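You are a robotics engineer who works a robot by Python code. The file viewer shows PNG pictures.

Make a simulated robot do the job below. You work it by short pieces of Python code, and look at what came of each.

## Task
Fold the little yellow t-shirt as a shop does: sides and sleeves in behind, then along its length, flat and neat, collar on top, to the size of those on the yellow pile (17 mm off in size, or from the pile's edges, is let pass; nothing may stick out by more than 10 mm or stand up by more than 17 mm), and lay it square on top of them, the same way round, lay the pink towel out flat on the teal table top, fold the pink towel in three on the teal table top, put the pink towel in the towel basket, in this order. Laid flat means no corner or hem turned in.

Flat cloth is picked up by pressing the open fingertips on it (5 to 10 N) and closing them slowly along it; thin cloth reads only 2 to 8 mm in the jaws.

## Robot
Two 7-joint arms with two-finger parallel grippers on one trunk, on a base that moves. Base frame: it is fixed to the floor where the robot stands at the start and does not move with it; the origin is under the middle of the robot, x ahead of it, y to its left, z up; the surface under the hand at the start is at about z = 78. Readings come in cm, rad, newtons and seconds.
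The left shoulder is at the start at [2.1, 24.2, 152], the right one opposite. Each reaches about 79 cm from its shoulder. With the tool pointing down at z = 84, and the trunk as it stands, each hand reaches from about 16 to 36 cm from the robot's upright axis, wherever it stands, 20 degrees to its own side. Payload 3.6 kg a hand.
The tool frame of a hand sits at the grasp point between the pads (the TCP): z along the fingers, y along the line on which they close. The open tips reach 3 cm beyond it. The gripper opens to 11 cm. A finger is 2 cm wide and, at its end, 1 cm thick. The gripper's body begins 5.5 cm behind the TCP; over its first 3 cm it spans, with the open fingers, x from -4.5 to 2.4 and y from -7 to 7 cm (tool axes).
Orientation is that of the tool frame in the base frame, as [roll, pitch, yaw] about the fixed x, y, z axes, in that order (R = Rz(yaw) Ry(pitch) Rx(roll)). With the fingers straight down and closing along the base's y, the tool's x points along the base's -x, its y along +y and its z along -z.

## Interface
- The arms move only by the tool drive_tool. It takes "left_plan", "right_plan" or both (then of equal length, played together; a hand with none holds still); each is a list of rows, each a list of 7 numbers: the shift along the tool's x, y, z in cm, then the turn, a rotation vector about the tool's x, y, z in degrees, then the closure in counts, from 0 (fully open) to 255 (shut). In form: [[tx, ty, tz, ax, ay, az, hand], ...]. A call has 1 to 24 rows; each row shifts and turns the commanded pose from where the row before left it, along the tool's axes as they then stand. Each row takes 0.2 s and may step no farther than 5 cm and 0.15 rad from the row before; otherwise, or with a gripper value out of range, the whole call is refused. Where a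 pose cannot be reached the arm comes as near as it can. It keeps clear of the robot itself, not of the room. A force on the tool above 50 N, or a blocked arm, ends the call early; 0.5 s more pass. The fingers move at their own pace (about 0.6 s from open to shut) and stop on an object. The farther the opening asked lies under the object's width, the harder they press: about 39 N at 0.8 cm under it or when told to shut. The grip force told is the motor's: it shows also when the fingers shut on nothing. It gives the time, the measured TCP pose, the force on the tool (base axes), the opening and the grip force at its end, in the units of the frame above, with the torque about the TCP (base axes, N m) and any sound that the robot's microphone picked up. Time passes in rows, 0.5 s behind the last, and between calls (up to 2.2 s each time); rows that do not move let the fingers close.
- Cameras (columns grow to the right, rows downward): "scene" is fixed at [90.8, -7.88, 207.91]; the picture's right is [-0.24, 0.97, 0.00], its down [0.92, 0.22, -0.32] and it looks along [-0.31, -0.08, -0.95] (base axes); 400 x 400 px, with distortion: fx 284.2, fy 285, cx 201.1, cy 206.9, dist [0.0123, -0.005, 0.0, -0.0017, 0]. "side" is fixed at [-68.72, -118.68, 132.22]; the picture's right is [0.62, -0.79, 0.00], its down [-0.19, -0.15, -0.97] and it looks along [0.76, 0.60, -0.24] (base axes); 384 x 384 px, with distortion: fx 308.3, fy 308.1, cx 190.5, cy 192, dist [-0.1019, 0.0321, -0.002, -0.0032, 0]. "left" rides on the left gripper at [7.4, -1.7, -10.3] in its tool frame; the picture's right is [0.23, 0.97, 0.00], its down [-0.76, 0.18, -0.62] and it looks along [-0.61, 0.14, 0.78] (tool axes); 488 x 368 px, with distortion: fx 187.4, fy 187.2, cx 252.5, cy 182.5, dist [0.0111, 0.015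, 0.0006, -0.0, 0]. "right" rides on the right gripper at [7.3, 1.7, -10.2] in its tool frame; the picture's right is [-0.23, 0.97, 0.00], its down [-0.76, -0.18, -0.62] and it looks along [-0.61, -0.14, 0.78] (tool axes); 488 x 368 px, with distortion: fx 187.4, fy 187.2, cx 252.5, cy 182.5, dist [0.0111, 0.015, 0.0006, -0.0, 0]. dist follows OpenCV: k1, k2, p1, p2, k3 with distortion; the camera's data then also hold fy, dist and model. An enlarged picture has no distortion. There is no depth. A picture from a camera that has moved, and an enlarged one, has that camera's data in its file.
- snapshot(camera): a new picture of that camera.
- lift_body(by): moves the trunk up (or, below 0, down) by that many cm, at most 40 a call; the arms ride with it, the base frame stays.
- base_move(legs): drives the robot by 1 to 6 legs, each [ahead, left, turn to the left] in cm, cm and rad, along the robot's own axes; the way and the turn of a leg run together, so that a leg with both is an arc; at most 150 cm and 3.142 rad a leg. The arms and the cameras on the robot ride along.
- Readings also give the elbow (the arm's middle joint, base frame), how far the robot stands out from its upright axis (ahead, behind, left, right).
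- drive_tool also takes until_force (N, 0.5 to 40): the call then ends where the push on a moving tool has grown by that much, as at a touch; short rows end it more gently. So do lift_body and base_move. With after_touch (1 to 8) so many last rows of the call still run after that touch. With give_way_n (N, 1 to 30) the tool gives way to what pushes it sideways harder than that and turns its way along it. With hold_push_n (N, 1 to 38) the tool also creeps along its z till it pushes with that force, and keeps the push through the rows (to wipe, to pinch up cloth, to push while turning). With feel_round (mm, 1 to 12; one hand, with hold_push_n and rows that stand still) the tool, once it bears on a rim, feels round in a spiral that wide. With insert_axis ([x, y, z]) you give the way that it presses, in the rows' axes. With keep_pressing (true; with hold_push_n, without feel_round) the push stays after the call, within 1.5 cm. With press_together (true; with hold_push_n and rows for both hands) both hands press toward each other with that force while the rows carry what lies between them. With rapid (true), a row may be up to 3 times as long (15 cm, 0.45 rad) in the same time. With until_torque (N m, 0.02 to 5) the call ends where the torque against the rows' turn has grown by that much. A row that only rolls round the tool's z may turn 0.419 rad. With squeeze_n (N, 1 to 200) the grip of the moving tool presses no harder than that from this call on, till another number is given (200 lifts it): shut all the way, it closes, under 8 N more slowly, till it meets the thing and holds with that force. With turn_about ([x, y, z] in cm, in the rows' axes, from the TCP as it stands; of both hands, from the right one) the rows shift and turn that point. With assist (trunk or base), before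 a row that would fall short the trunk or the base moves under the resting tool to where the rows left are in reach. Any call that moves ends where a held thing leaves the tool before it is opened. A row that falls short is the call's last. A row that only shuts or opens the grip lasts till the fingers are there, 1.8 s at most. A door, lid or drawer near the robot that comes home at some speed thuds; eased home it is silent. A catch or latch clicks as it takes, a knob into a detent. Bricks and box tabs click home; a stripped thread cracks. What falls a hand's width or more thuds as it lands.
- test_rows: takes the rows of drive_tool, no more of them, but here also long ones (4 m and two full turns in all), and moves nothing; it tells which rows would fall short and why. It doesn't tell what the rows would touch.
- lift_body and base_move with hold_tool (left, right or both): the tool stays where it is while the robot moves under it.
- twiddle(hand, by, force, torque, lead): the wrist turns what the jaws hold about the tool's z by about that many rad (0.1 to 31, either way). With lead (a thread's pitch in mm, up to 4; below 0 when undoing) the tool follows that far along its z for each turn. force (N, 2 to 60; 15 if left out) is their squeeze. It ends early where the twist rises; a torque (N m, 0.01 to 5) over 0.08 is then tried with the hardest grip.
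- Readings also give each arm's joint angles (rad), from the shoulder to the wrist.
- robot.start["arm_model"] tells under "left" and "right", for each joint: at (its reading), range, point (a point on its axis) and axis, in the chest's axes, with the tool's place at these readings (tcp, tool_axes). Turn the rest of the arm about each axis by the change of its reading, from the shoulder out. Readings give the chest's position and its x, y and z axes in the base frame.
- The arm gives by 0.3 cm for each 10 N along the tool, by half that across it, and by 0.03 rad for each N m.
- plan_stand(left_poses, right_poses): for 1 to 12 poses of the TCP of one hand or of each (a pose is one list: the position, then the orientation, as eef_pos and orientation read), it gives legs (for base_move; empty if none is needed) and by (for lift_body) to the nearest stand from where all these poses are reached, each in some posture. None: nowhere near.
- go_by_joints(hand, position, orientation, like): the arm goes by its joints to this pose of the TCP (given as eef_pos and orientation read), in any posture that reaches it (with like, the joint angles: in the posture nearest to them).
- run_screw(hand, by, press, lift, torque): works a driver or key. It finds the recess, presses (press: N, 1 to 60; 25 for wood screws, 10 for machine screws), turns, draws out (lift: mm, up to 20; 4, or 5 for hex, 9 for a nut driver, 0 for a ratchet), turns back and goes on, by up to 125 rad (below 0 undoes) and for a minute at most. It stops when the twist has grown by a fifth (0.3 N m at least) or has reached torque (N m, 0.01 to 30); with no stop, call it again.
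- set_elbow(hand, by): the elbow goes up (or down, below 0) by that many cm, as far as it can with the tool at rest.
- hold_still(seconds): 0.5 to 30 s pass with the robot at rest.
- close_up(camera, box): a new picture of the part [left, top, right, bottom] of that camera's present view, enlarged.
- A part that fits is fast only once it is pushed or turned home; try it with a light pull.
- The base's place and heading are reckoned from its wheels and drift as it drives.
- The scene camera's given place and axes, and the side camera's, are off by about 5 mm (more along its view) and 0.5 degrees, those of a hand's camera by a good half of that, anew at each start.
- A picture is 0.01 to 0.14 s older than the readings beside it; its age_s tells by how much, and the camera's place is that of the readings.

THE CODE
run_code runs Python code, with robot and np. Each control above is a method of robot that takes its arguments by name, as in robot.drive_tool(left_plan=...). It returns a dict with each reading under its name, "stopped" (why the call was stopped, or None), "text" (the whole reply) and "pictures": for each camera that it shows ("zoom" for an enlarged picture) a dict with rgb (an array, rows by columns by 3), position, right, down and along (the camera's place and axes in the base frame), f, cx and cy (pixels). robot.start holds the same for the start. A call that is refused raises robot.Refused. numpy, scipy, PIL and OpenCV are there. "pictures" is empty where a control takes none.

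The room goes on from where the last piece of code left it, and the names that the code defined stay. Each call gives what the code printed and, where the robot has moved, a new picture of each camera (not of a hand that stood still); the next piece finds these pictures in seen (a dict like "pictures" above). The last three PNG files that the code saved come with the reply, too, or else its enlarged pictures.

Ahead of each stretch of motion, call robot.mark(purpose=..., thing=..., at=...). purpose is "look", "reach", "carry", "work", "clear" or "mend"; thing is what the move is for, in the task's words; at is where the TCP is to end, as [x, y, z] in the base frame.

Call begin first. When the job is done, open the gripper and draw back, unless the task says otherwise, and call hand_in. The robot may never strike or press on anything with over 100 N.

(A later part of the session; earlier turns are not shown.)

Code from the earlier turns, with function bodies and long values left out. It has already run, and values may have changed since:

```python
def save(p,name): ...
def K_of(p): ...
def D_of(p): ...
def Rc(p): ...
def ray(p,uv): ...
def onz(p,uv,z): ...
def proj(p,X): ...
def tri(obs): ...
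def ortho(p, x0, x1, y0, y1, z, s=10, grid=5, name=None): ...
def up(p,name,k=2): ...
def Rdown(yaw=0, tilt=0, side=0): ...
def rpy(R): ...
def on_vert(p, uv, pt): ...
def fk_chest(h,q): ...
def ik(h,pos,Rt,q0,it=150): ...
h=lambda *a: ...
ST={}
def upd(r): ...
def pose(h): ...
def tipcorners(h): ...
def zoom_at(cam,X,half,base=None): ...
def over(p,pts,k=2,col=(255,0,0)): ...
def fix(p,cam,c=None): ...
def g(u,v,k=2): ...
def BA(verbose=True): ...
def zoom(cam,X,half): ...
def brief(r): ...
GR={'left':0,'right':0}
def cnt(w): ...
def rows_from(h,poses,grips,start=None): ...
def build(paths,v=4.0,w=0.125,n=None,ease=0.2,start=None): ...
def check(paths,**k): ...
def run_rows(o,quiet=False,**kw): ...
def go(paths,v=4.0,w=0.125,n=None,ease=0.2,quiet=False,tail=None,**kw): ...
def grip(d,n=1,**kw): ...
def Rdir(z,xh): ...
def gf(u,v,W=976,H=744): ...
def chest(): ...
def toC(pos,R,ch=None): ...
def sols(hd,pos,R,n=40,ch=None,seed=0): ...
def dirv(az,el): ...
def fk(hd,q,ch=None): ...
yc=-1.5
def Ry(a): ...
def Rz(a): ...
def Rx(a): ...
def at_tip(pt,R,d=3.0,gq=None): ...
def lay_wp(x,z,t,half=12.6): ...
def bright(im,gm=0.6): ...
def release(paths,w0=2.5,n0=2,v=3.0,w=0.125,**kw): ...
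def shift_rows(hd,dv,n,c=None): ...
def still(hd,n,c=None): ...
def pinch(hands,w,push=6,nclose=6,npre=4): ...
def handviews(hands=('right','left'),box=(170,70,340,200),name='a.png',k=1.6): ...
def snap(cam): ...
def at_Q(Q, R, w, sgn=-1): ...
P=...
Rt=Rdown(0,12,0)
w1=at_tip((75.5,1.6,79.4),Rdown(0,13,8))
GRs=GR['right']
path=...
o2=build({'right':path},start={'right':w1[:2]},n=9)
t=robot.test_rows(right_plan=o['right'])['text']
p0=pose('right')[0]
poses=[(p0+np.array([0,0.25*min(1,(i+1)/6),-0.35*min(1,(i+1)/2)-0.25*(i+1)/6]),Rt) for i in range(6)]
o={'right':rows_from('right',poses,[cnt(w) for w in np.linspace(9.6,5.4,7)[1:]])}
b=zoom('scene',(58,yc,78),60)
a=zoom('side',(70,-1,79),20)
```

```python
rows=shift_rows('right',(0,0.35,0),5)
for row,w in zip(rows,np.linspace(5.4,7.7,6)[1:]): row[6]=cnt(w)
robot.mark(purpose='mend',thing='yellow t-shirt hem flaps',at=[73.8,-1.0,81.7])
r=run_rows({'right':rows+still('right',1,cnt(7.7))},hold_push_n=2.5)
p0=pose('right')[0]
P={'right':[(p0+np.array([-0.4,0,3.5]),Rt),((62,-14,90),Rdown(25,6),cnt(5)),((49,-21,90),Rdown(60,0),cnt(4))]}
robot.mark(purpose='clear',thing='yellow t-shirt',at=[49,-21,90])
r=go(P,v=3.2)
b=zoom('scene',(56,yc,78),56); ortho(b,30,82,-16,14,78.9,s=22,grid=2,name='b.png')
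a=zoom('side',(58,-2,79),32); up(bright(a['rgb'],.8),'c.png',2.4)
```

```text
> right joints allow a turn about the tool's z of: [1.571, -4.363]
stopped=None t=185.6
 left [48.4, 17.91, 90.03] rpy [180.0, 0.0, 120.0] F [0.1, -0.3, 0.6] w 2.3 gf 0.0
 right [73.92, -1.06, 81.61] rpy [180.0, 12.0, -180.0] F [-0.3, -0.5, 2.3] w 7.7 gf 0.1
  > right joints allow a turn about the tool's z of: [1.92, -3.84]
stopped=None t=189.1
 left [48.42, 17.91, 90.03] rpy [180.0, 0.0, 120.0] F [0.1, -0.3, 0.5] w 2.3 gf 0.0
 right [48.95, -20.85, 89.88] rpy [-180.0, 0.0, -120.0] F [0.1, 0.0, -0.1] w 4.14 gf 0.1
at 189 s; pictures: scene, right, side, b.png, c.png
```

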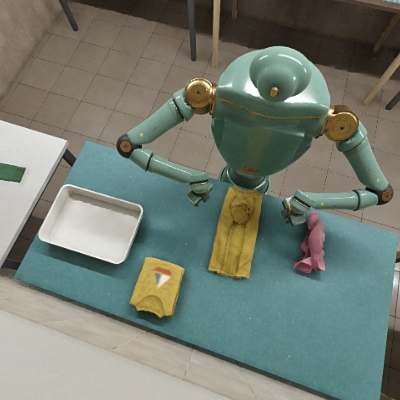

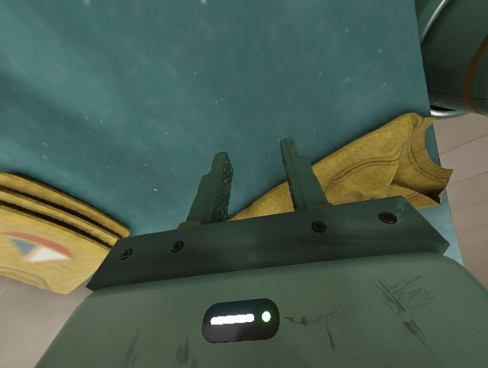

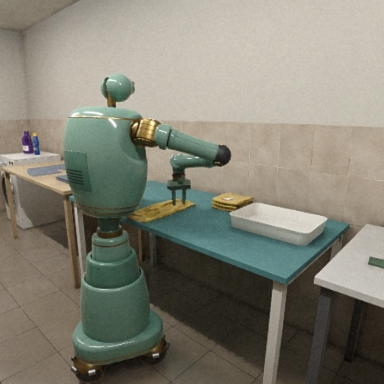

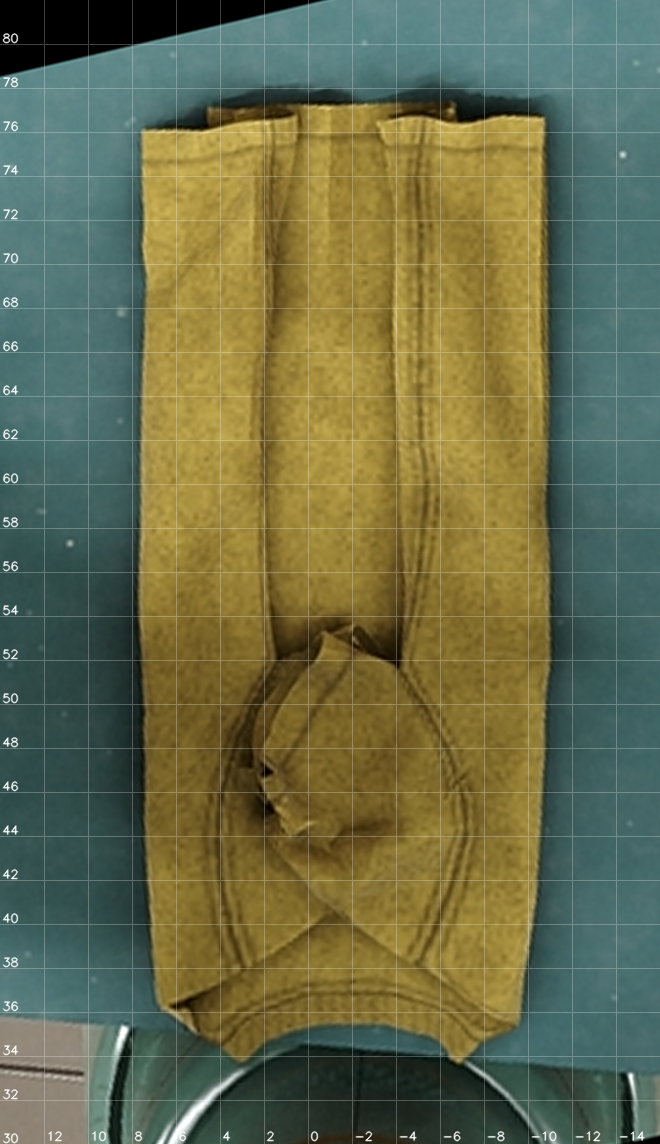

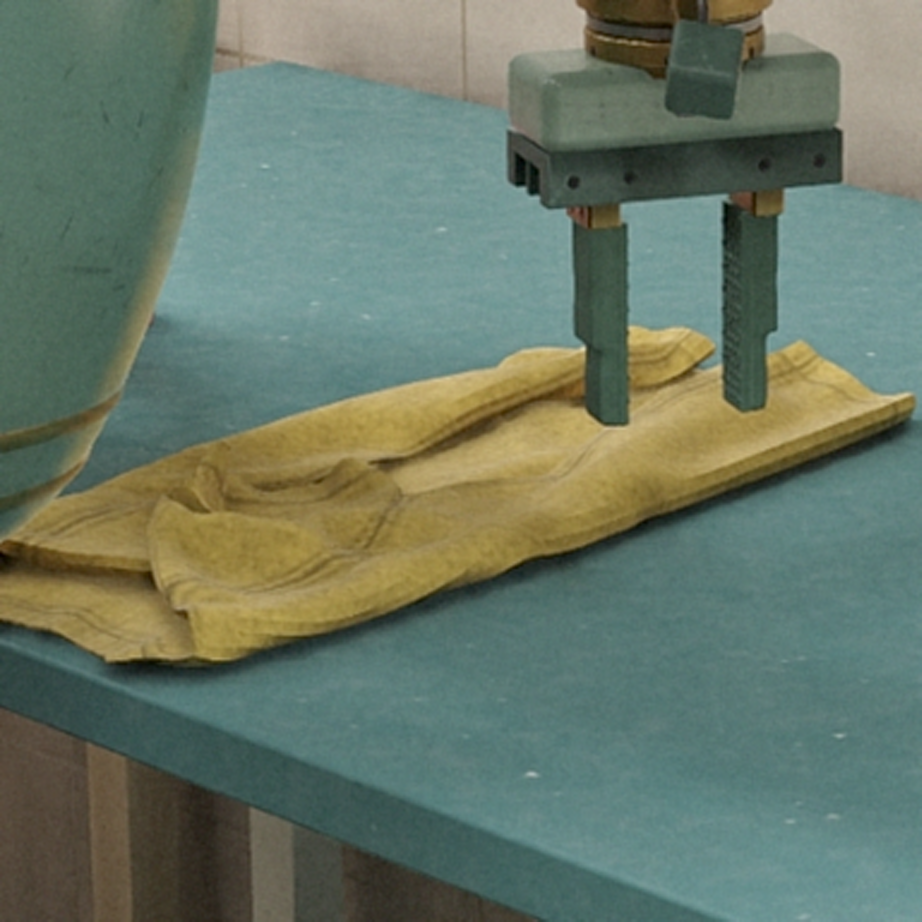

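```python
def Rside(hd,pitch,roll):
    # fingers point inward and down by pitch; roll 0: tool x ahead, 90: tool x down, 180: tool x toward the robot
    s=-1 if hd=='left' else 1
    z=np.array([0,s*np.cos(np.radians(pitch)),-np.sin(np.radians(pitch))]); e1=np.array([1.,0,0])
    e2=np.array([0,-s*np.sin(np.radians(pitch)),-np.cos(np.radians(pitch))])
    x=e1*np.cos(np.radians(roll))+e2*np.sin(np.radians(roll))
    return np.c_[x,np.cross(z,x),z]
Lp=Rdown(-90,0,-18); Rp=Rdown(90,0,18)
Pa={'left':[at_tip((45.5,4,84),Lp,gq=cnt(2.5)),at_tip((45.3,3.3,79.6),Lp)],'right':[at_tip((45.3,-8,84),Rp,gq=cnt(2.5)),at_tip((45,-7.3,79.6),Rp)]}
Pb={'left':[at_tip((39.3,3.3,79.2),Lp)],'right':[at_tip((39,-7.3,79.2),Rp)]}
Pc={'left':[at_tip((39,5,83),Lp),at_tip((33,12,83),Rside('left',48,20),gq=cnt(4)),at_tip((32.5,4.6,78.5),Rside('left',42,0))],
    'right':[at_tip((39,-9,83),Rp),at_tip((32.5,-14.5,83),Rside('right',48,20),gq=cnt(4)),at_tip((31.9,-7.2,78.5),Rside('right',42,0))]}
check(Pa); check({k:Pa[k]+Pb[k] for k in Pa}); check({k:Pa[k]+Pb[k]+Pc[k] for k in Pa})
fold=[(35,84,35,25),(42,92,18,60),(50,96,10,90),(59,92,18,125),(66,85,32,160),(69,80.5,42,180)]
Pd={'left':[at_tip((x,4.6,z),Rside('left',p,rl)) for x,z,p,rl in fold],'right':[at_tip((x,-7.2,z),Rside('right',p,rl)) for x,z,p,rl in fold]}
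check({k:Pa[k]+Pb[k]+Pc[k]+Pd[k] for k in Pa})
print(ST['right_joint angles'],ST['left_joint angles'])
```

```text
8 rows: every row is in reach
10 rows: every row is in reach
28 rows: every row is in reach
61 rows: every row is in reach
[1.234, 0.895, -1.723, 2.302, 1.539, -1.679, 0.935] [0.759, 0.901, -1.201, 2.33, 1.6, -2.028, 0.932]
at 189 s; pictures: scene, side
```

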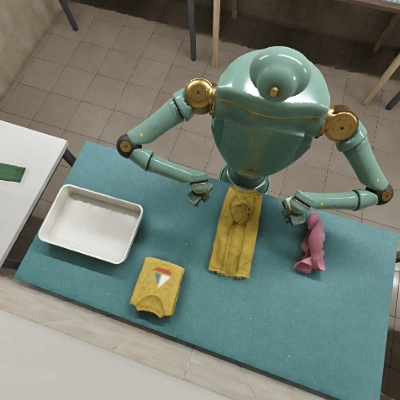

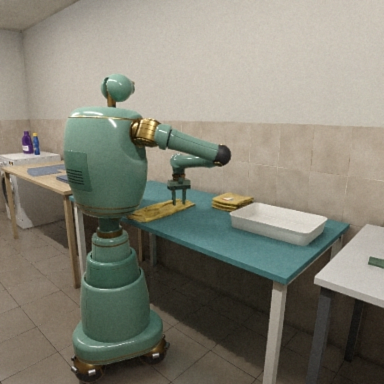

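```python
robot.mark(purpose='work',thing='yellow t-shirt',at=[39.3,4.2,82])
Pa={'left':[at_tip((45.5,4,84),Lp,gq=cnt(2.5)),at_tip((45.3,3.3,79.35),Lp)],'right':[at_tip((45.3,-8,84),Rp,gq=cnt(2.5)),at_tip((45,-7.3,79.25),Rp)]}
r=go(Pa,v=3.2)
r=run_rows({k:still(k,4)+shift_rows(k,(-6,0,0),8) for k in('left','right')},hold_push_n=4)
b=zoom('scene',(52,yc,78),56); ortho(b,24,78,-16,14,78.9,s=20,grid=2,name='b.png')
Z=handviews(box=(60,0,430,215),k=1.7)
```

```text
> left joints allow a turn about the tool's z of: [4.014, -3.316] | right joints allow a turn about the tool's z of: [3.316, -4.014]
stopped=None t=191.3
 left [45.33, 4.28, 82.16] rpy [-180.0, 18.0, 90.0] F [0.1, 0.0, 0.5] w 2.5 gf 0.0
 right [44.93, -8.22, 82.13] rpy [-180.0, 18.0, -90.0] F [-0.5, 0.0, 0.4] w 2.45 gf 0.2
  > left joints allow a turn about the tool's z of: [4.189, -3.491] | right joints allow a turn about the tool's z of: [3.491, -4.189]
stopped=None t=194.2
 left [39.3, 4.08, 81.71] rpy [-180.0, 18.0, 90.0] F [1.3, -0.1, 3.9] w 2.51 gf 0.1
 right [38.96, -7.99, 81.53] rpy [-180.0, 18.0, -90.0] F [0.7, 0.2, 4.2] w 2.45 gf 0.0
at 195 s; pictures: scene, right, left, side, b.png, a.png
```

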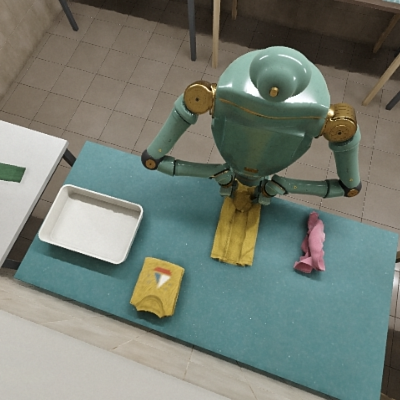

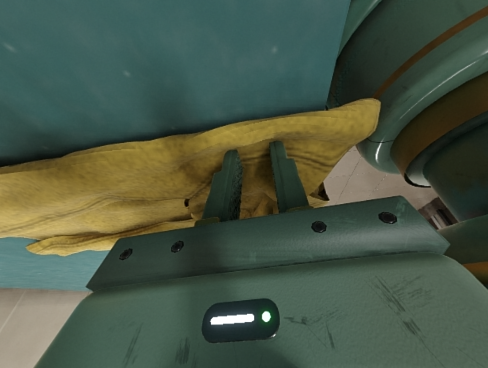

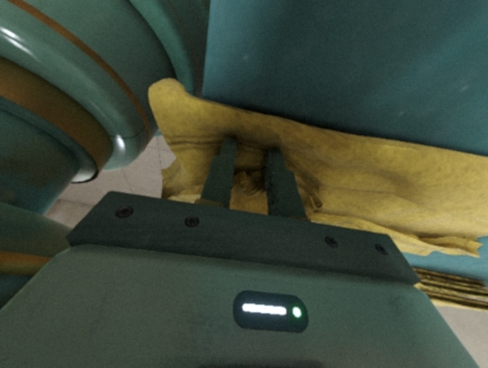

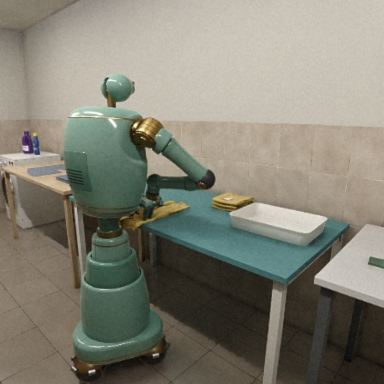

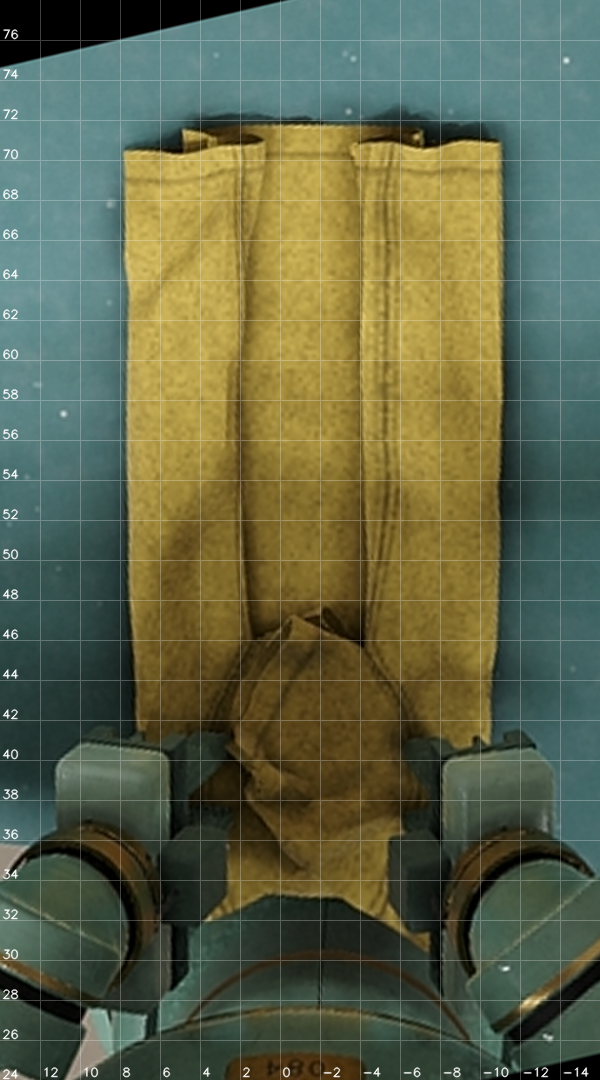

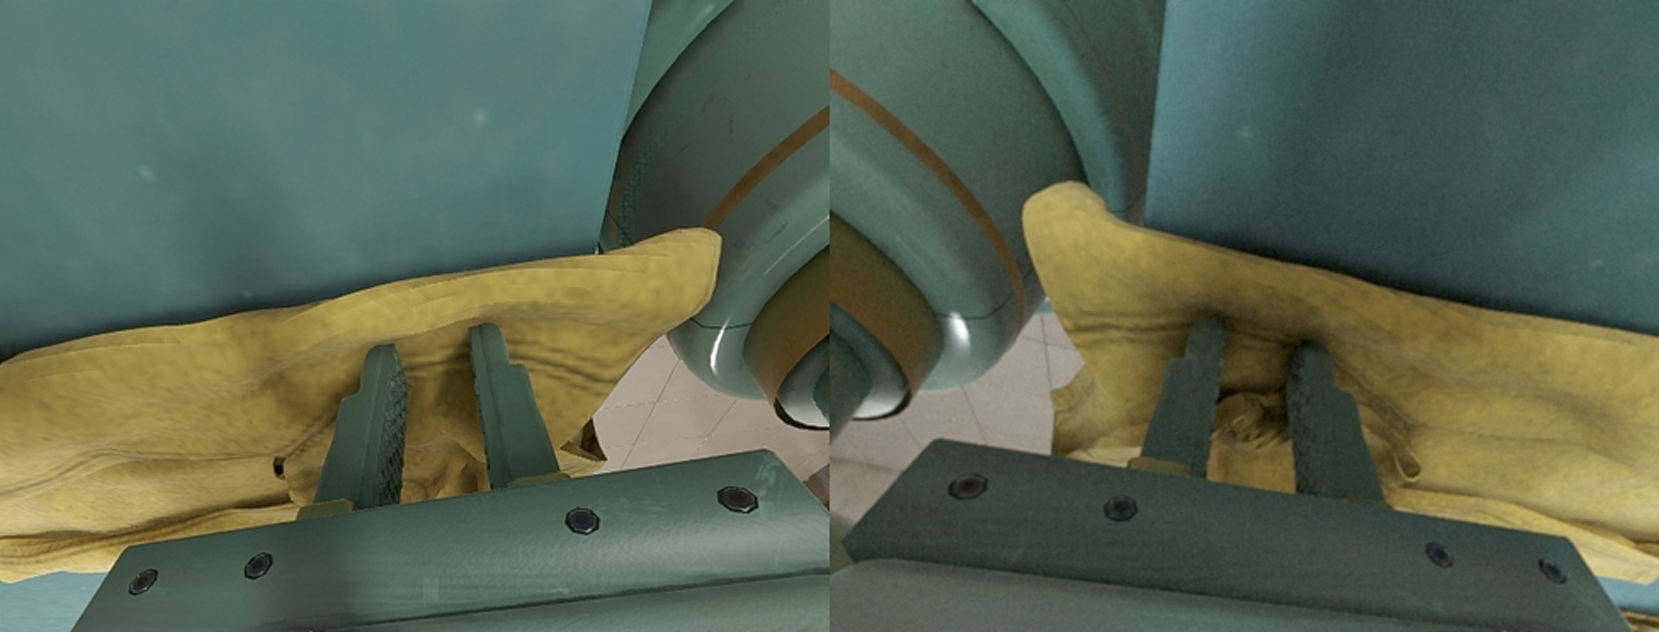

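```python
def gk(u,v,k=1.7,off=0): return g(u-off,v,k)
print('edge R',onz(Z['right'],np.array([gk(650,0),gk(622,140),gk(599,245)]),78.05).round(2))
print('edge L',onz(Z['left'],np.array([gk(1163,0,off=829.6),gk(1145,222,off=829.6)]),78.05).round(2))
print('corner R',onz(Z['right'],gk(718,235),79).round(2),'corner L',onz(Z['left'],gk(1050,190,off=829.6),79).round(2))
RL0=Rside('left',42,0); RR0=Rside('right',42,0)
pl,Rl=pose('left'); pr,Rr=pose('right')
P={'left':[(pl+np.array([0,1,3]),Rl),at_tip((35,10,83),Rside('left',52,35),gq=cnt(5)),at_tip((32.6,11,80.5),RL0)],
   'right':[(pr+np.array([0,-1,3]),Rr),at_tip((34.5,-12.5,83),Rside('right',52,35),gq=cnt(5)),at_tip((31.6,-13.5,80.5),RR0)]}
if 'short' not in check(P,v=3):
    robot.mark(purpose='reach',thing='yellow t-shirt shoulders',at=[32.6,6.8,80.8])
    r=go(P,v=3)
    Z=handviews(box=(110,20,400,215),k=1.7)
    b=zoom('scene',(33,yc,78),30); ortho(b,24,44,-16,14,79,s=36,grid=2,name='b.png')
    a=zoom('side',(33,-4,79),16); up(bright(a['rgb'],.7),'c.png',2)
```

```text
edge R [[ 32.49 -14.6   78.05]
 [ 32.66 -12.09  78.05]
 [ 32.91  -9.22  78.05]]
edge L [[35.34 11.77 78.05]
 [35.02  7.11 78.05]]
corner R [30.04 -9.41 79.  ] corner L [32.98  7.99 79.  ]
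18 rows: every row is in reach
  > left joints allow a turn about the tool's z of: [2.793, -5.585] | right joints allow a turn about the tool's z of: [5.411, -2.793]
stopped=None t=198.5
 left [32.71, 13.34, 82.32] rpy [132.0, -0.0, 0.0] F [0.1, -0.2, 0.3] w 5.01 gf 0.1
 right [31.63, -15.83, 82.4] rpy [-132.0, 0.0, 0.0] F [-0.5, 0.0, 0.2] w 5.01 gf 0.0
at 199 s; pictures: scene, right, left, side, a.png, b.png, c.png
```

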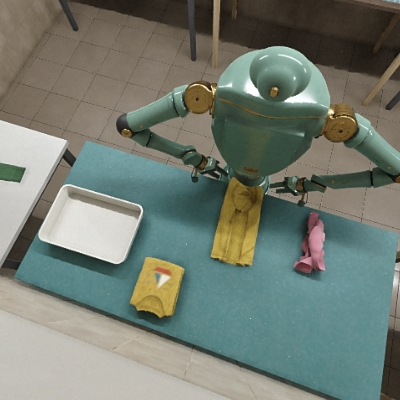

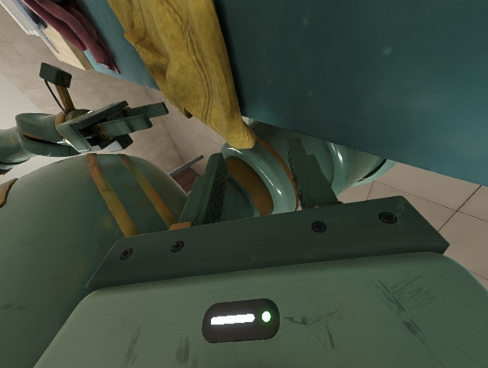

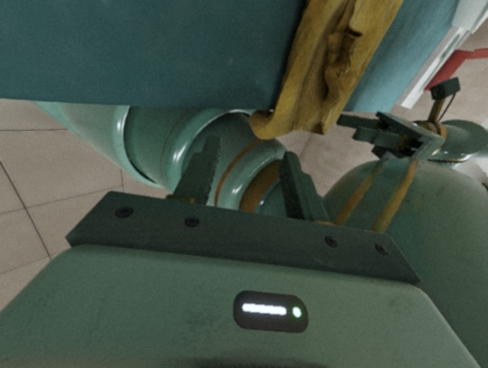

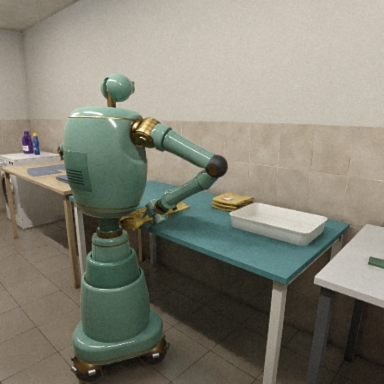

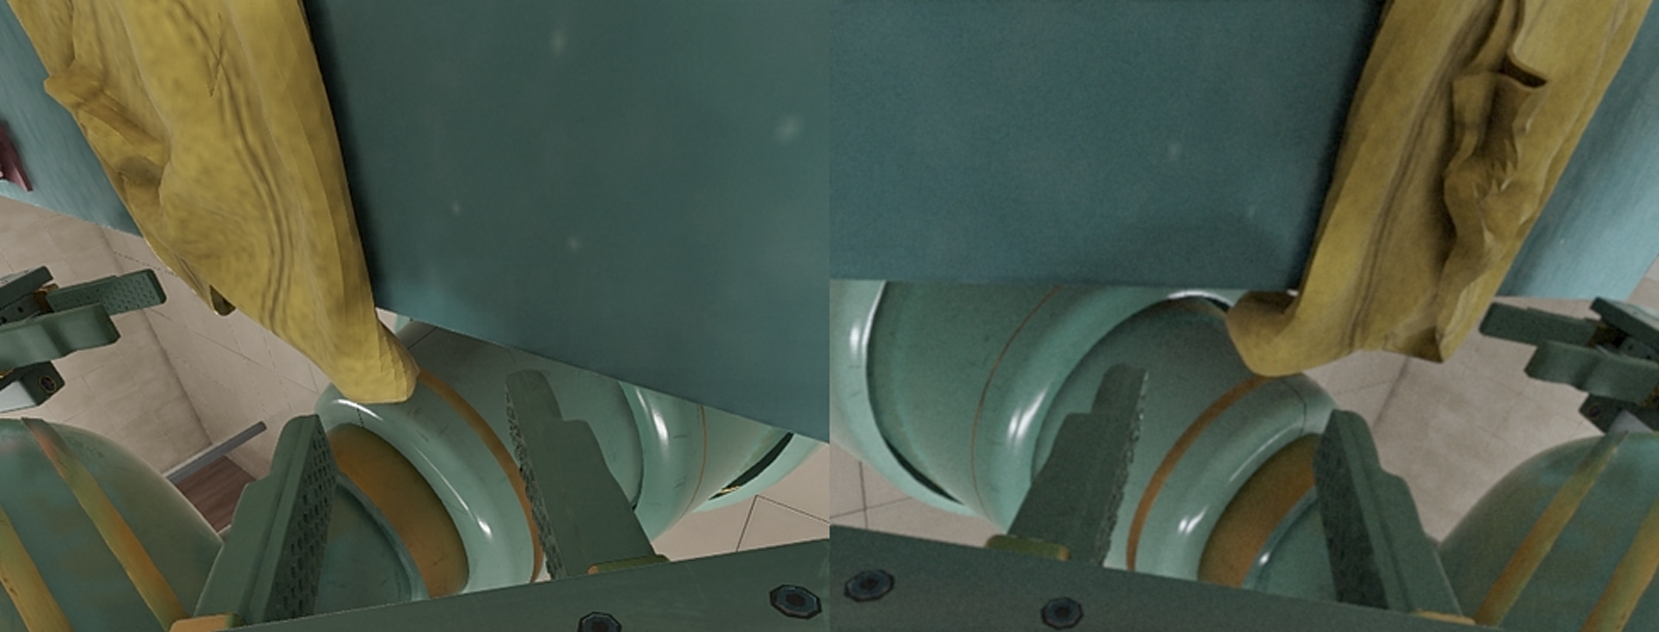

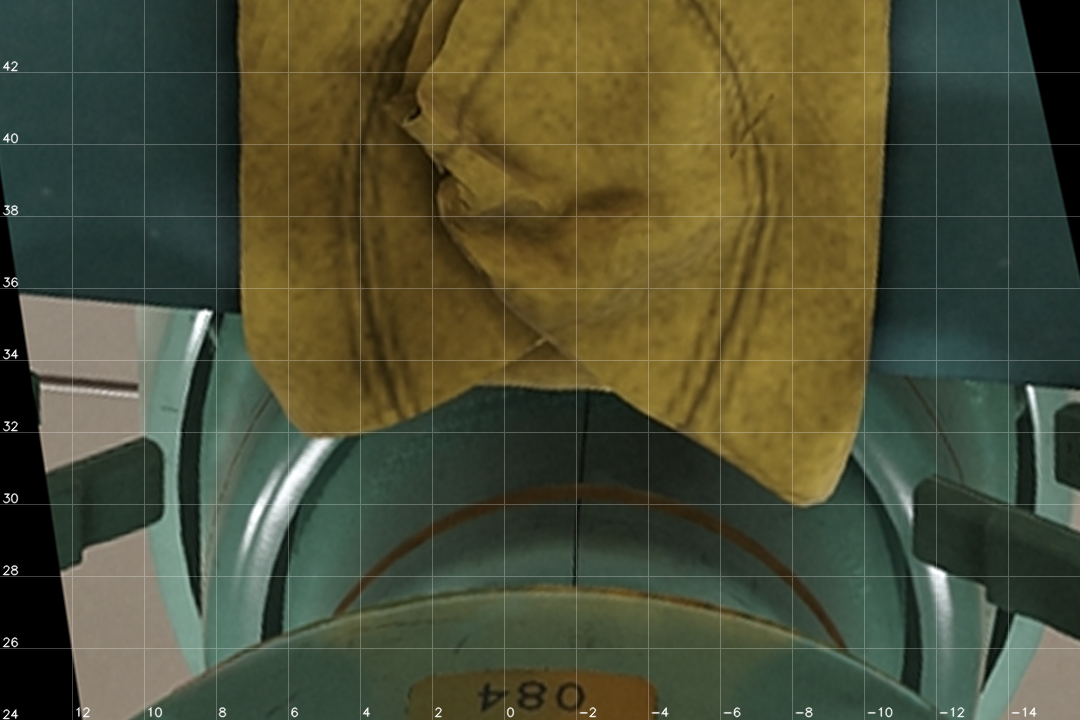

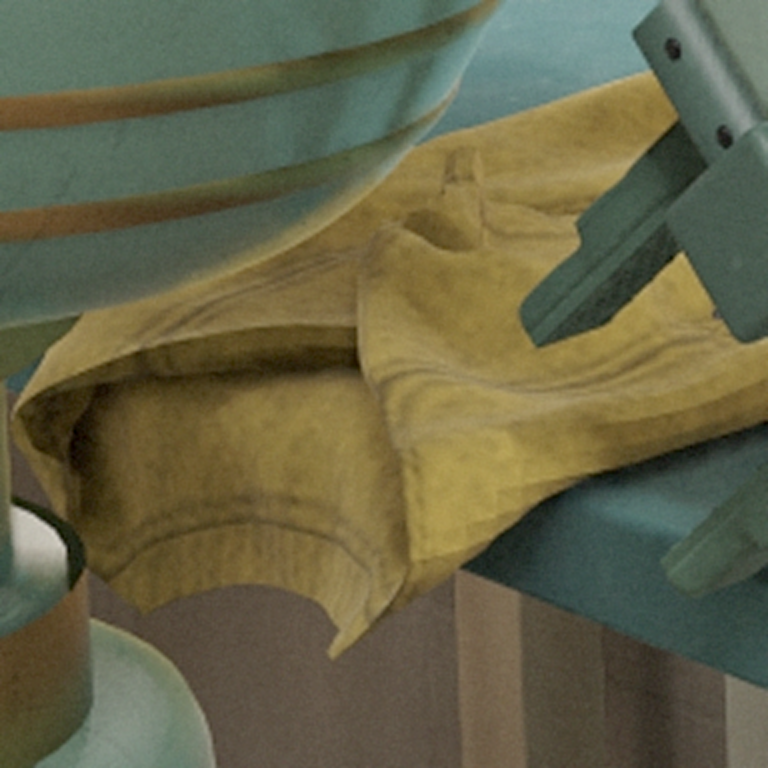

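```python
bs=zoom('scene',(33,yc,78),22); up(bright(bs['rgb'],.7),'b.png',2.4)
zL=zoom('left',(33,6,77),40); zR=zoom('right',(31,-8,77),40)
up(bright(np.hstack([zR['rgb'],zL['rgb']]),.7),'a.png',1.7)
print('L corner',tri([(a,g(15,410)),(Z['left'],gk(1262,372,off=829.6))]))
print('L corner b',tri([(a,g(15,410)),(Z['left'],gk(1232,330,off=829.6))]))
print('L neck',tri([(a,g(148,612)),(Z['left'],gk(1228,315,off=829.6))]))
print('R corner',tri([(a,g(408,575)),(Z['right'],gk(412,390))]))
```

```text
L corner (array([31.54039633,  5.98535693, 76.99663337]), [np.float64(0.31690754995898457), np.float64(0.3169075499589867)])
L corner b (array([33.00909142,  7.59080017, 76.29147511]), [np.float64(0.46619134257424677), np.float64(0.46619134257423483)])
L neck (array([31.95533327,  2.94298629, 72.63101106]), [np.float64(0.09342860379804065), np.float64(0.09342860379805618)])
R corner (array([29.21574433, -9.12162081, 76.87601298]), [np.float64(0.30622564082005777), np.float64(0.3062256408200626)])
at 199 s; pictures: b.png, a.png
```

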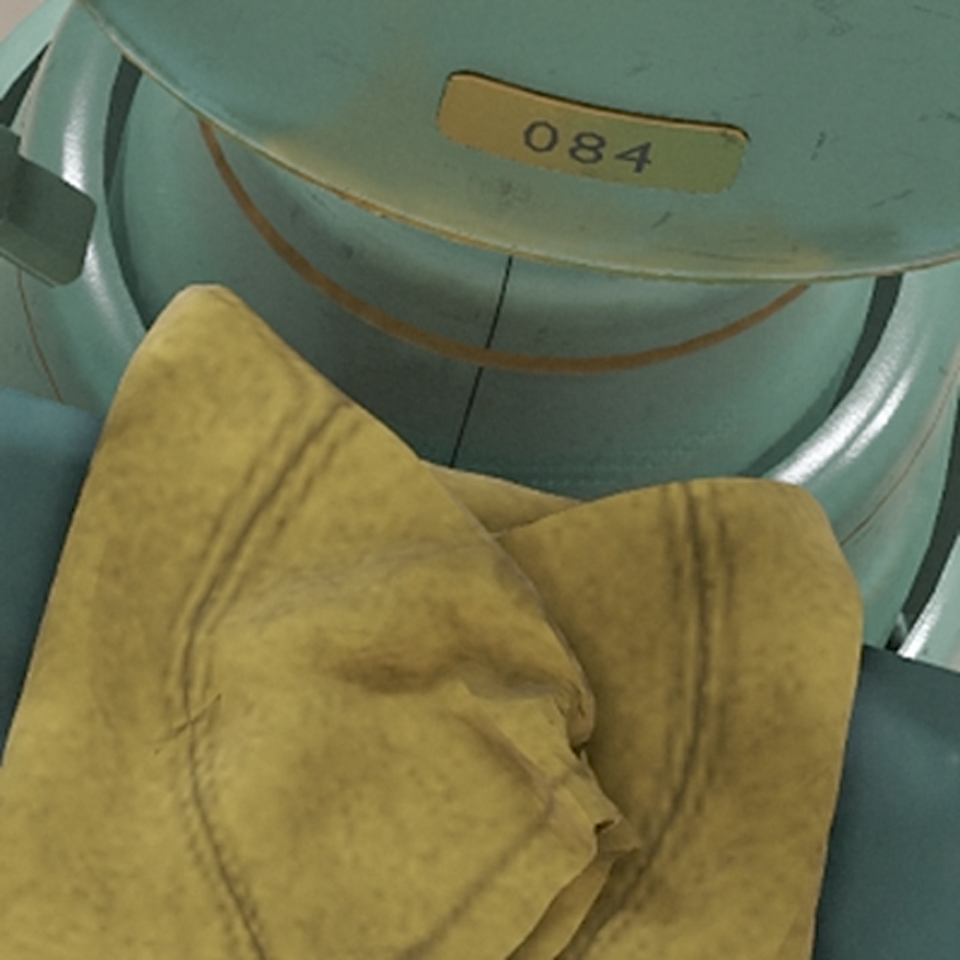

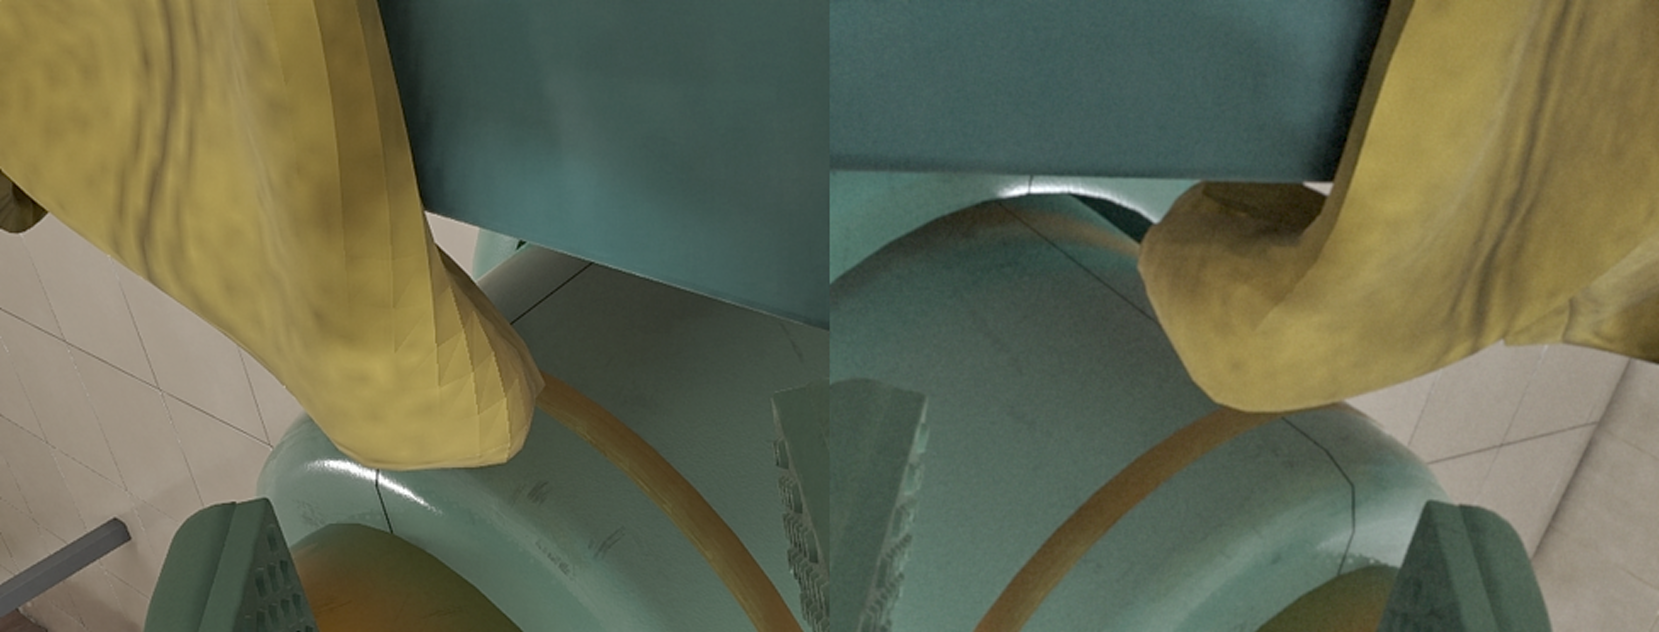

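```python
P={'right':[at_tip((31.1,-11.5,78.0),RR0,gq=cnt(6.5)),at_tip((31.1,-6.9,77.6),RR0)]}
o=build(P,v=2.0); p0=P['right'][-1][0]
poses=[(p0+np.array([0,-0.1,1.1])*(i+1)/7,RR0) for i in range(7)]
o['right']+=rows_from('right',poses,[cnt(w) for w in np.linspace(6.5,0,8)[1:]],start=(p0,RR0))+still('right',1,255)
t=robot.test_rows(right_plan=o['right'])['text']; print(len(o['right']),t)
if 'short' not in t:
    robot.mark(purpose='reach',thing='yellow t-shirt right shoulder',at=[31.1,-9.2,80.7])
    r=run_rows(o)
    Z=handviews(box=(150,50,370,215),k=1.7)
    a=zoom('side',(33,-4,79),16); up(bright(a['rgb'],.7),'c.png',2)
```

```text
13 every row is in reach
  > right joints allow a turn about the tool's z of: [5.585, -2.793]
stopped=None t=201.4
 left [32.69, 13.33, 82.33] rpy [132.0, 0.0, 0.0] F [0.0, -0.3, 0.6] w 5.01 gf 0.1
 right [31.13, -9.22, 80.78] rpy [-132.0, 0.0, 0.0] F [-0.5, 0.0, 0.3] w 0.37 gf 38.9
at 201 s; pictures: scene, right, side, a.png, c.png
```

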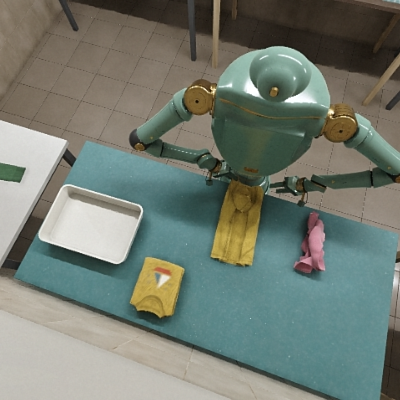

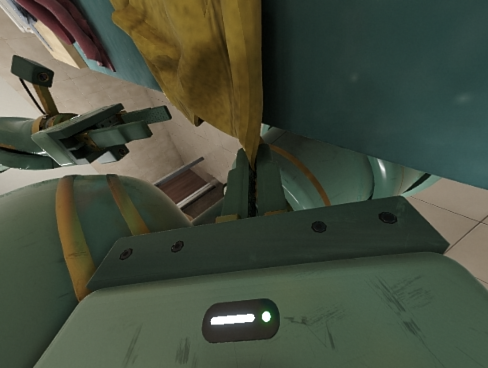

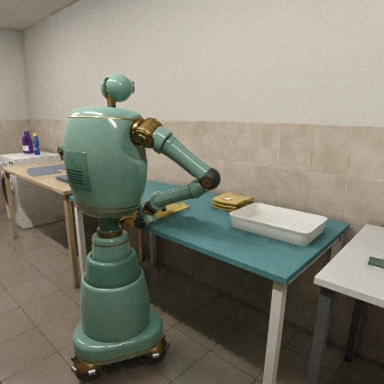

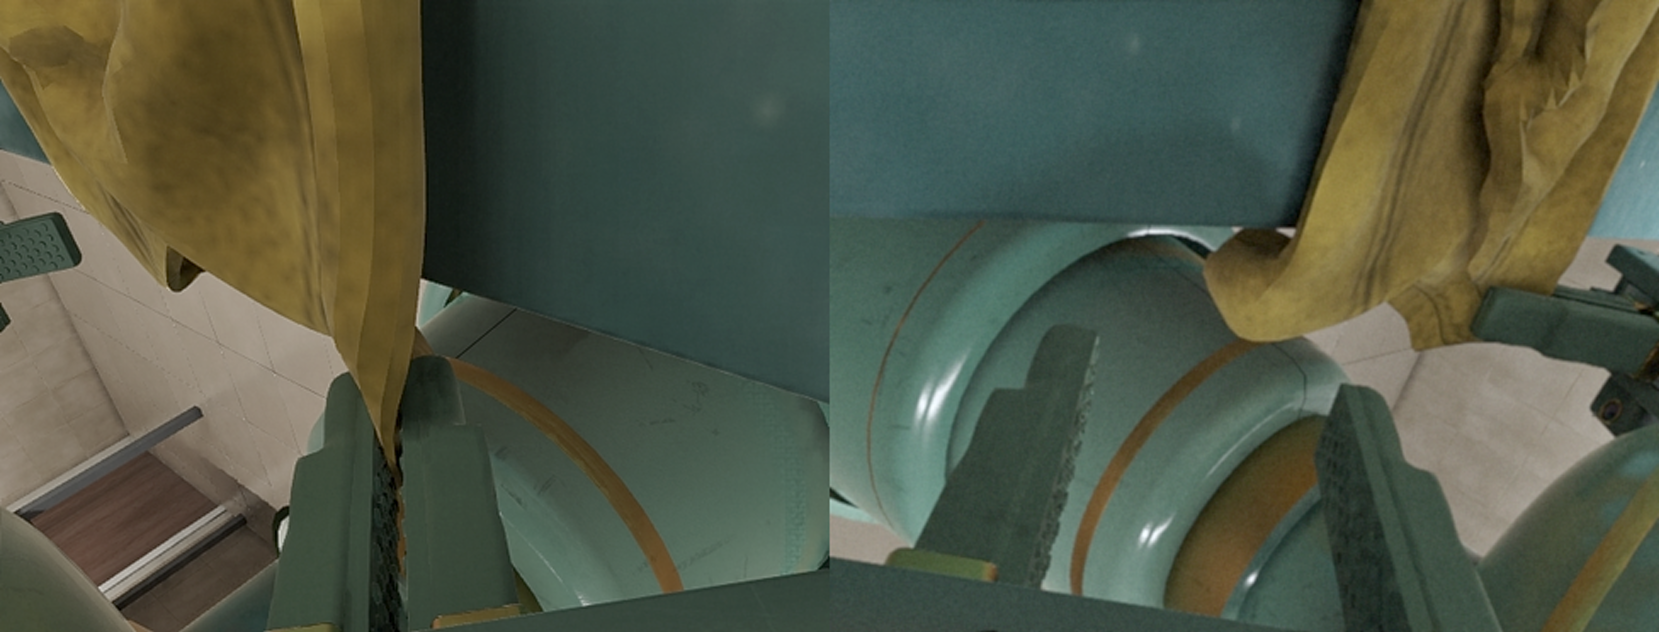

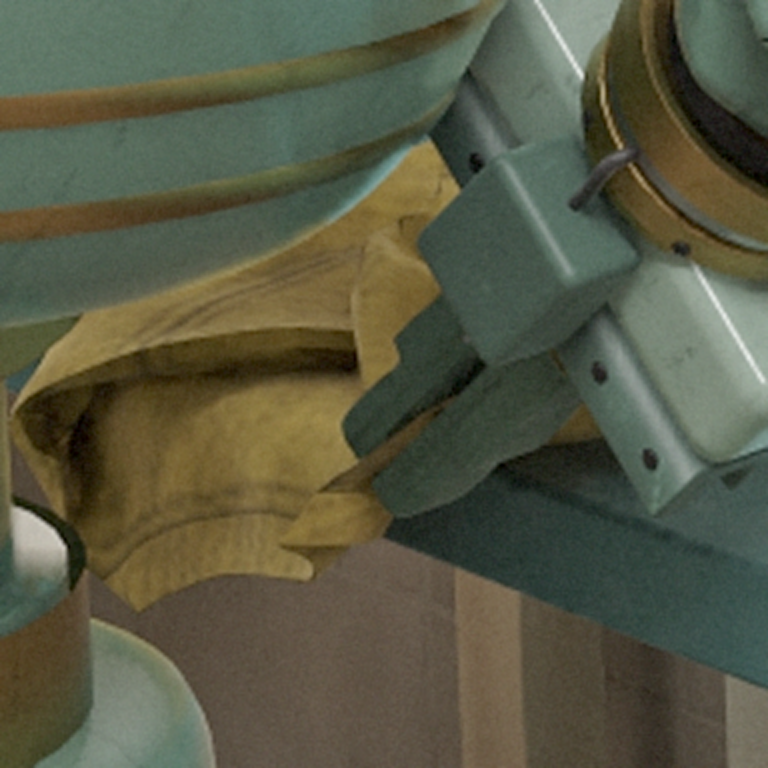

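```python
P={'right':[at_tip((31.9,-6.6,83.2),Rside('right',14,14))]}
if 'short' not in check(P,w=0.1):
    robot.mark(purpose='work',thing='yellow t-shirt right shoulder',at=[31.9,-9.5,84])
    r=go(P,w=0.1)
    Z=handviews(box=(150,50,370,215),k=1.7)
    a=zoom('side',(33,-2,80),16); up(bright(a['rgb'],.7),'c.png',2)
    b=zoom('scene',(36,yc,78),30); ortho(b,24,50,-16,14,79,s=32,grid=2,name='b.png')
```

```text
7 rows: every row is in reach
  > right joints allow a turn about the tool's z of: [5.236, -2.618]
stopped=None t=203.1
 left [32.68, 13.34, 82.33] rpy [132.0, 0.0, 0.0] F [0.2, 0.0, 0.6] w 5.01 gf 0.1
 right [31.91, -9.51, 83.92] rpy [-104.0, 13.0, -3.0] F [-0.6, 0.0, 0.1] w 0.35 gf 38.7
at 203 s; pictures: scene, right, side, a.png, c.png, b.png
```

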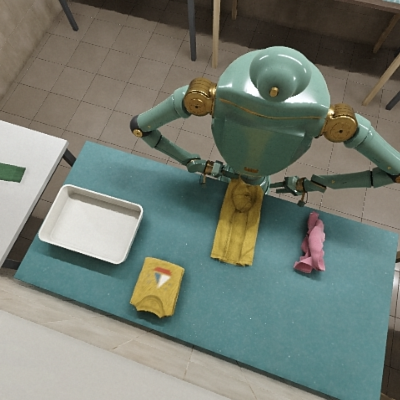

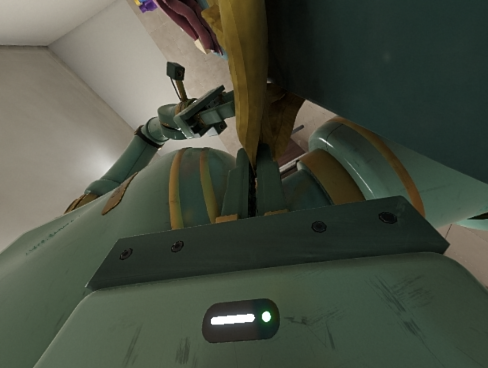

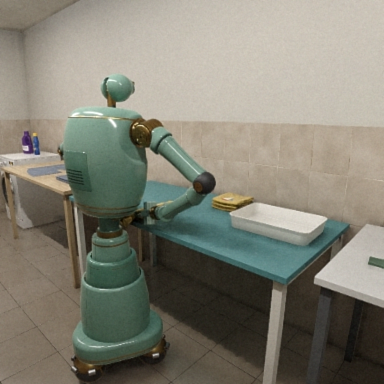

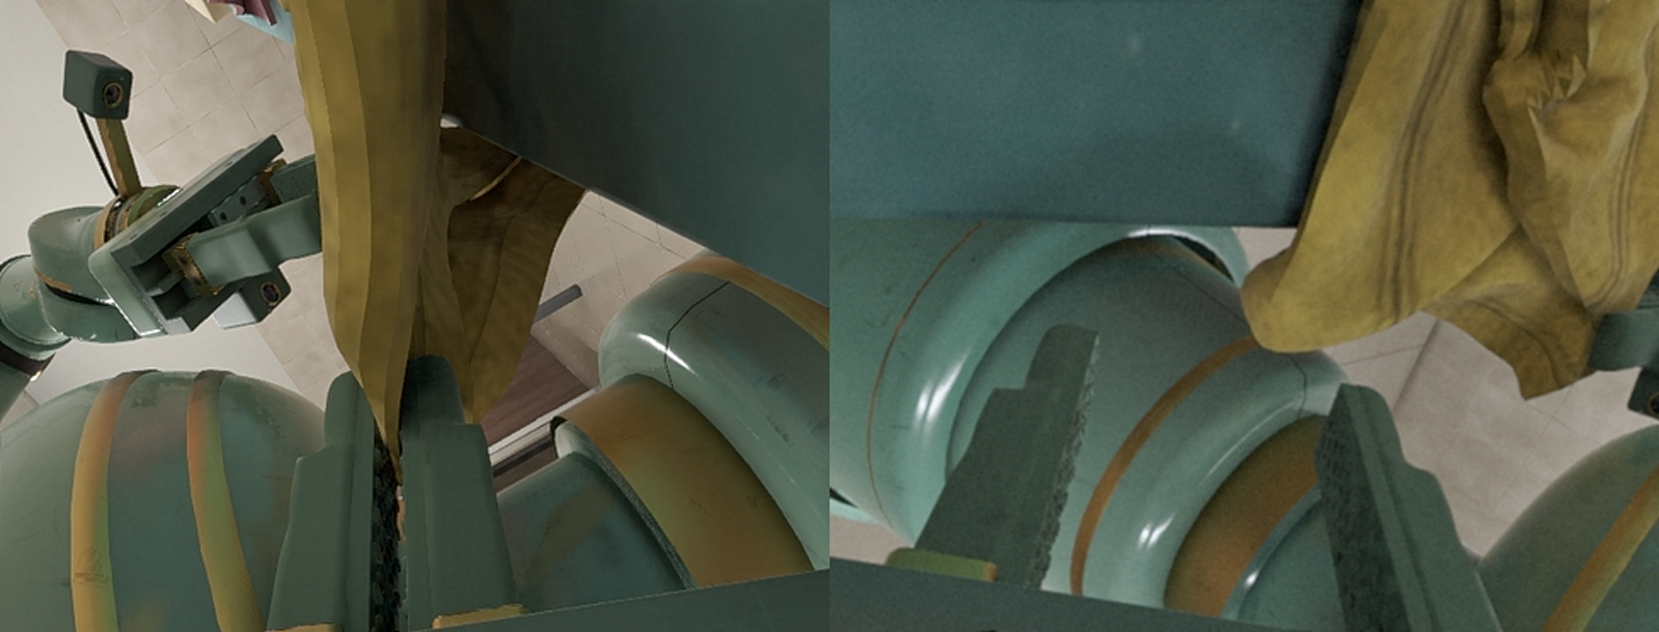

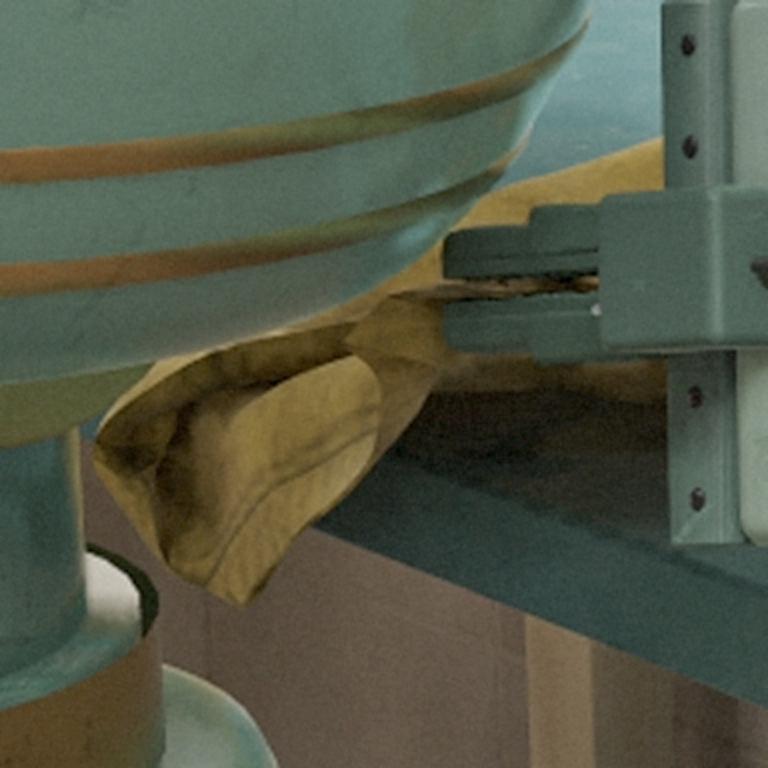

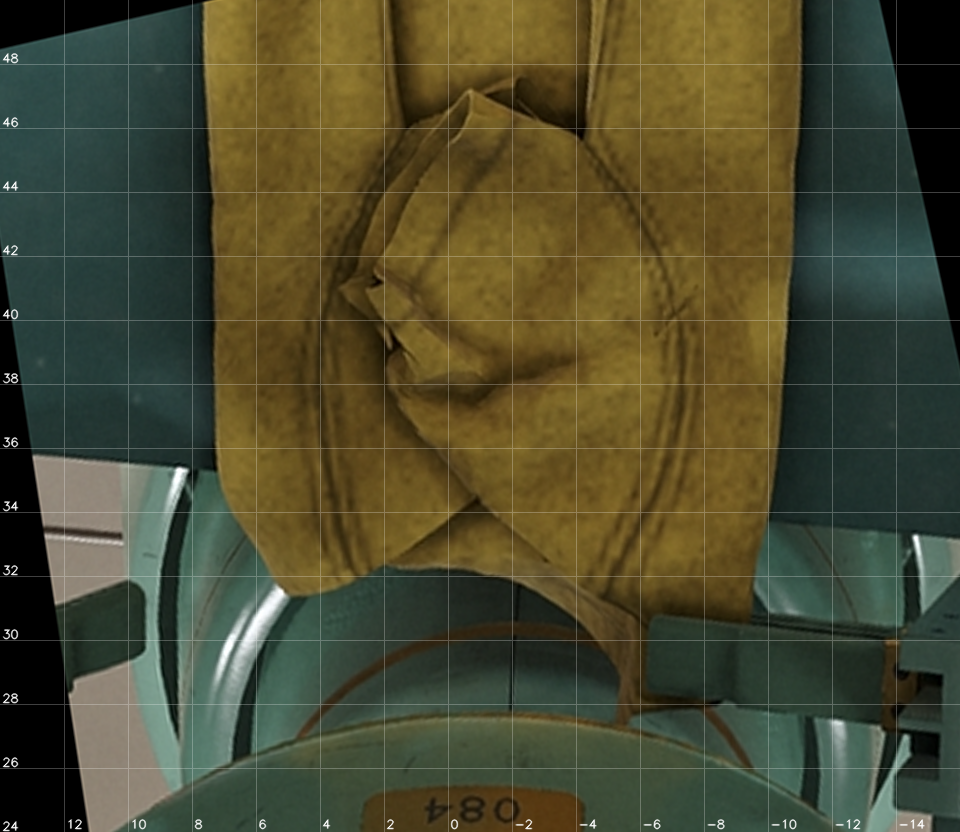

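```python
P={'left':[at_tip((33.0,9.0,78.8),RL0,gq=cnt(6.5)),at_tip((33.1,4.9,77.1),RL0)]}
robot.mark(purpose='reach',thing='yellow t-shirt left shoulder',at=[33.1,6.5,79.9])
if 'short' not in check(P,v=2):
    r=go(P,v=2.0)
    Z=handviews(box=(150,50,370,215),k=1.7)
    a=zoom('side',(33,-2,80),16); up(bright(a['rgb'],.7),'c.png',2)
    b=zoom('scene',(36,yc,78),30); ortho(b,24,50,-16,14,79,s=32,grid=2,name='b.png')
```

```text
5 rows: every row is in reach
  > left joints allow a turn about the tool's z of: [2.967, -5.585]
stopped=None t=204.4
 left [33.07, 7.01, 79.18] rpy [132.0, -0.0, -0.0] F [0.4, 0.0, 0.5] w 6.51 gf 0.0
 right [31.91, -9.49, 83.91] rpy [-104.0, 13.0, -3.0] F [-0.8, 0.0, 0.0] w 0.35 gf 38.9
at 204 s; pictures: scene, left, side, a.png, c.png, b.png
```

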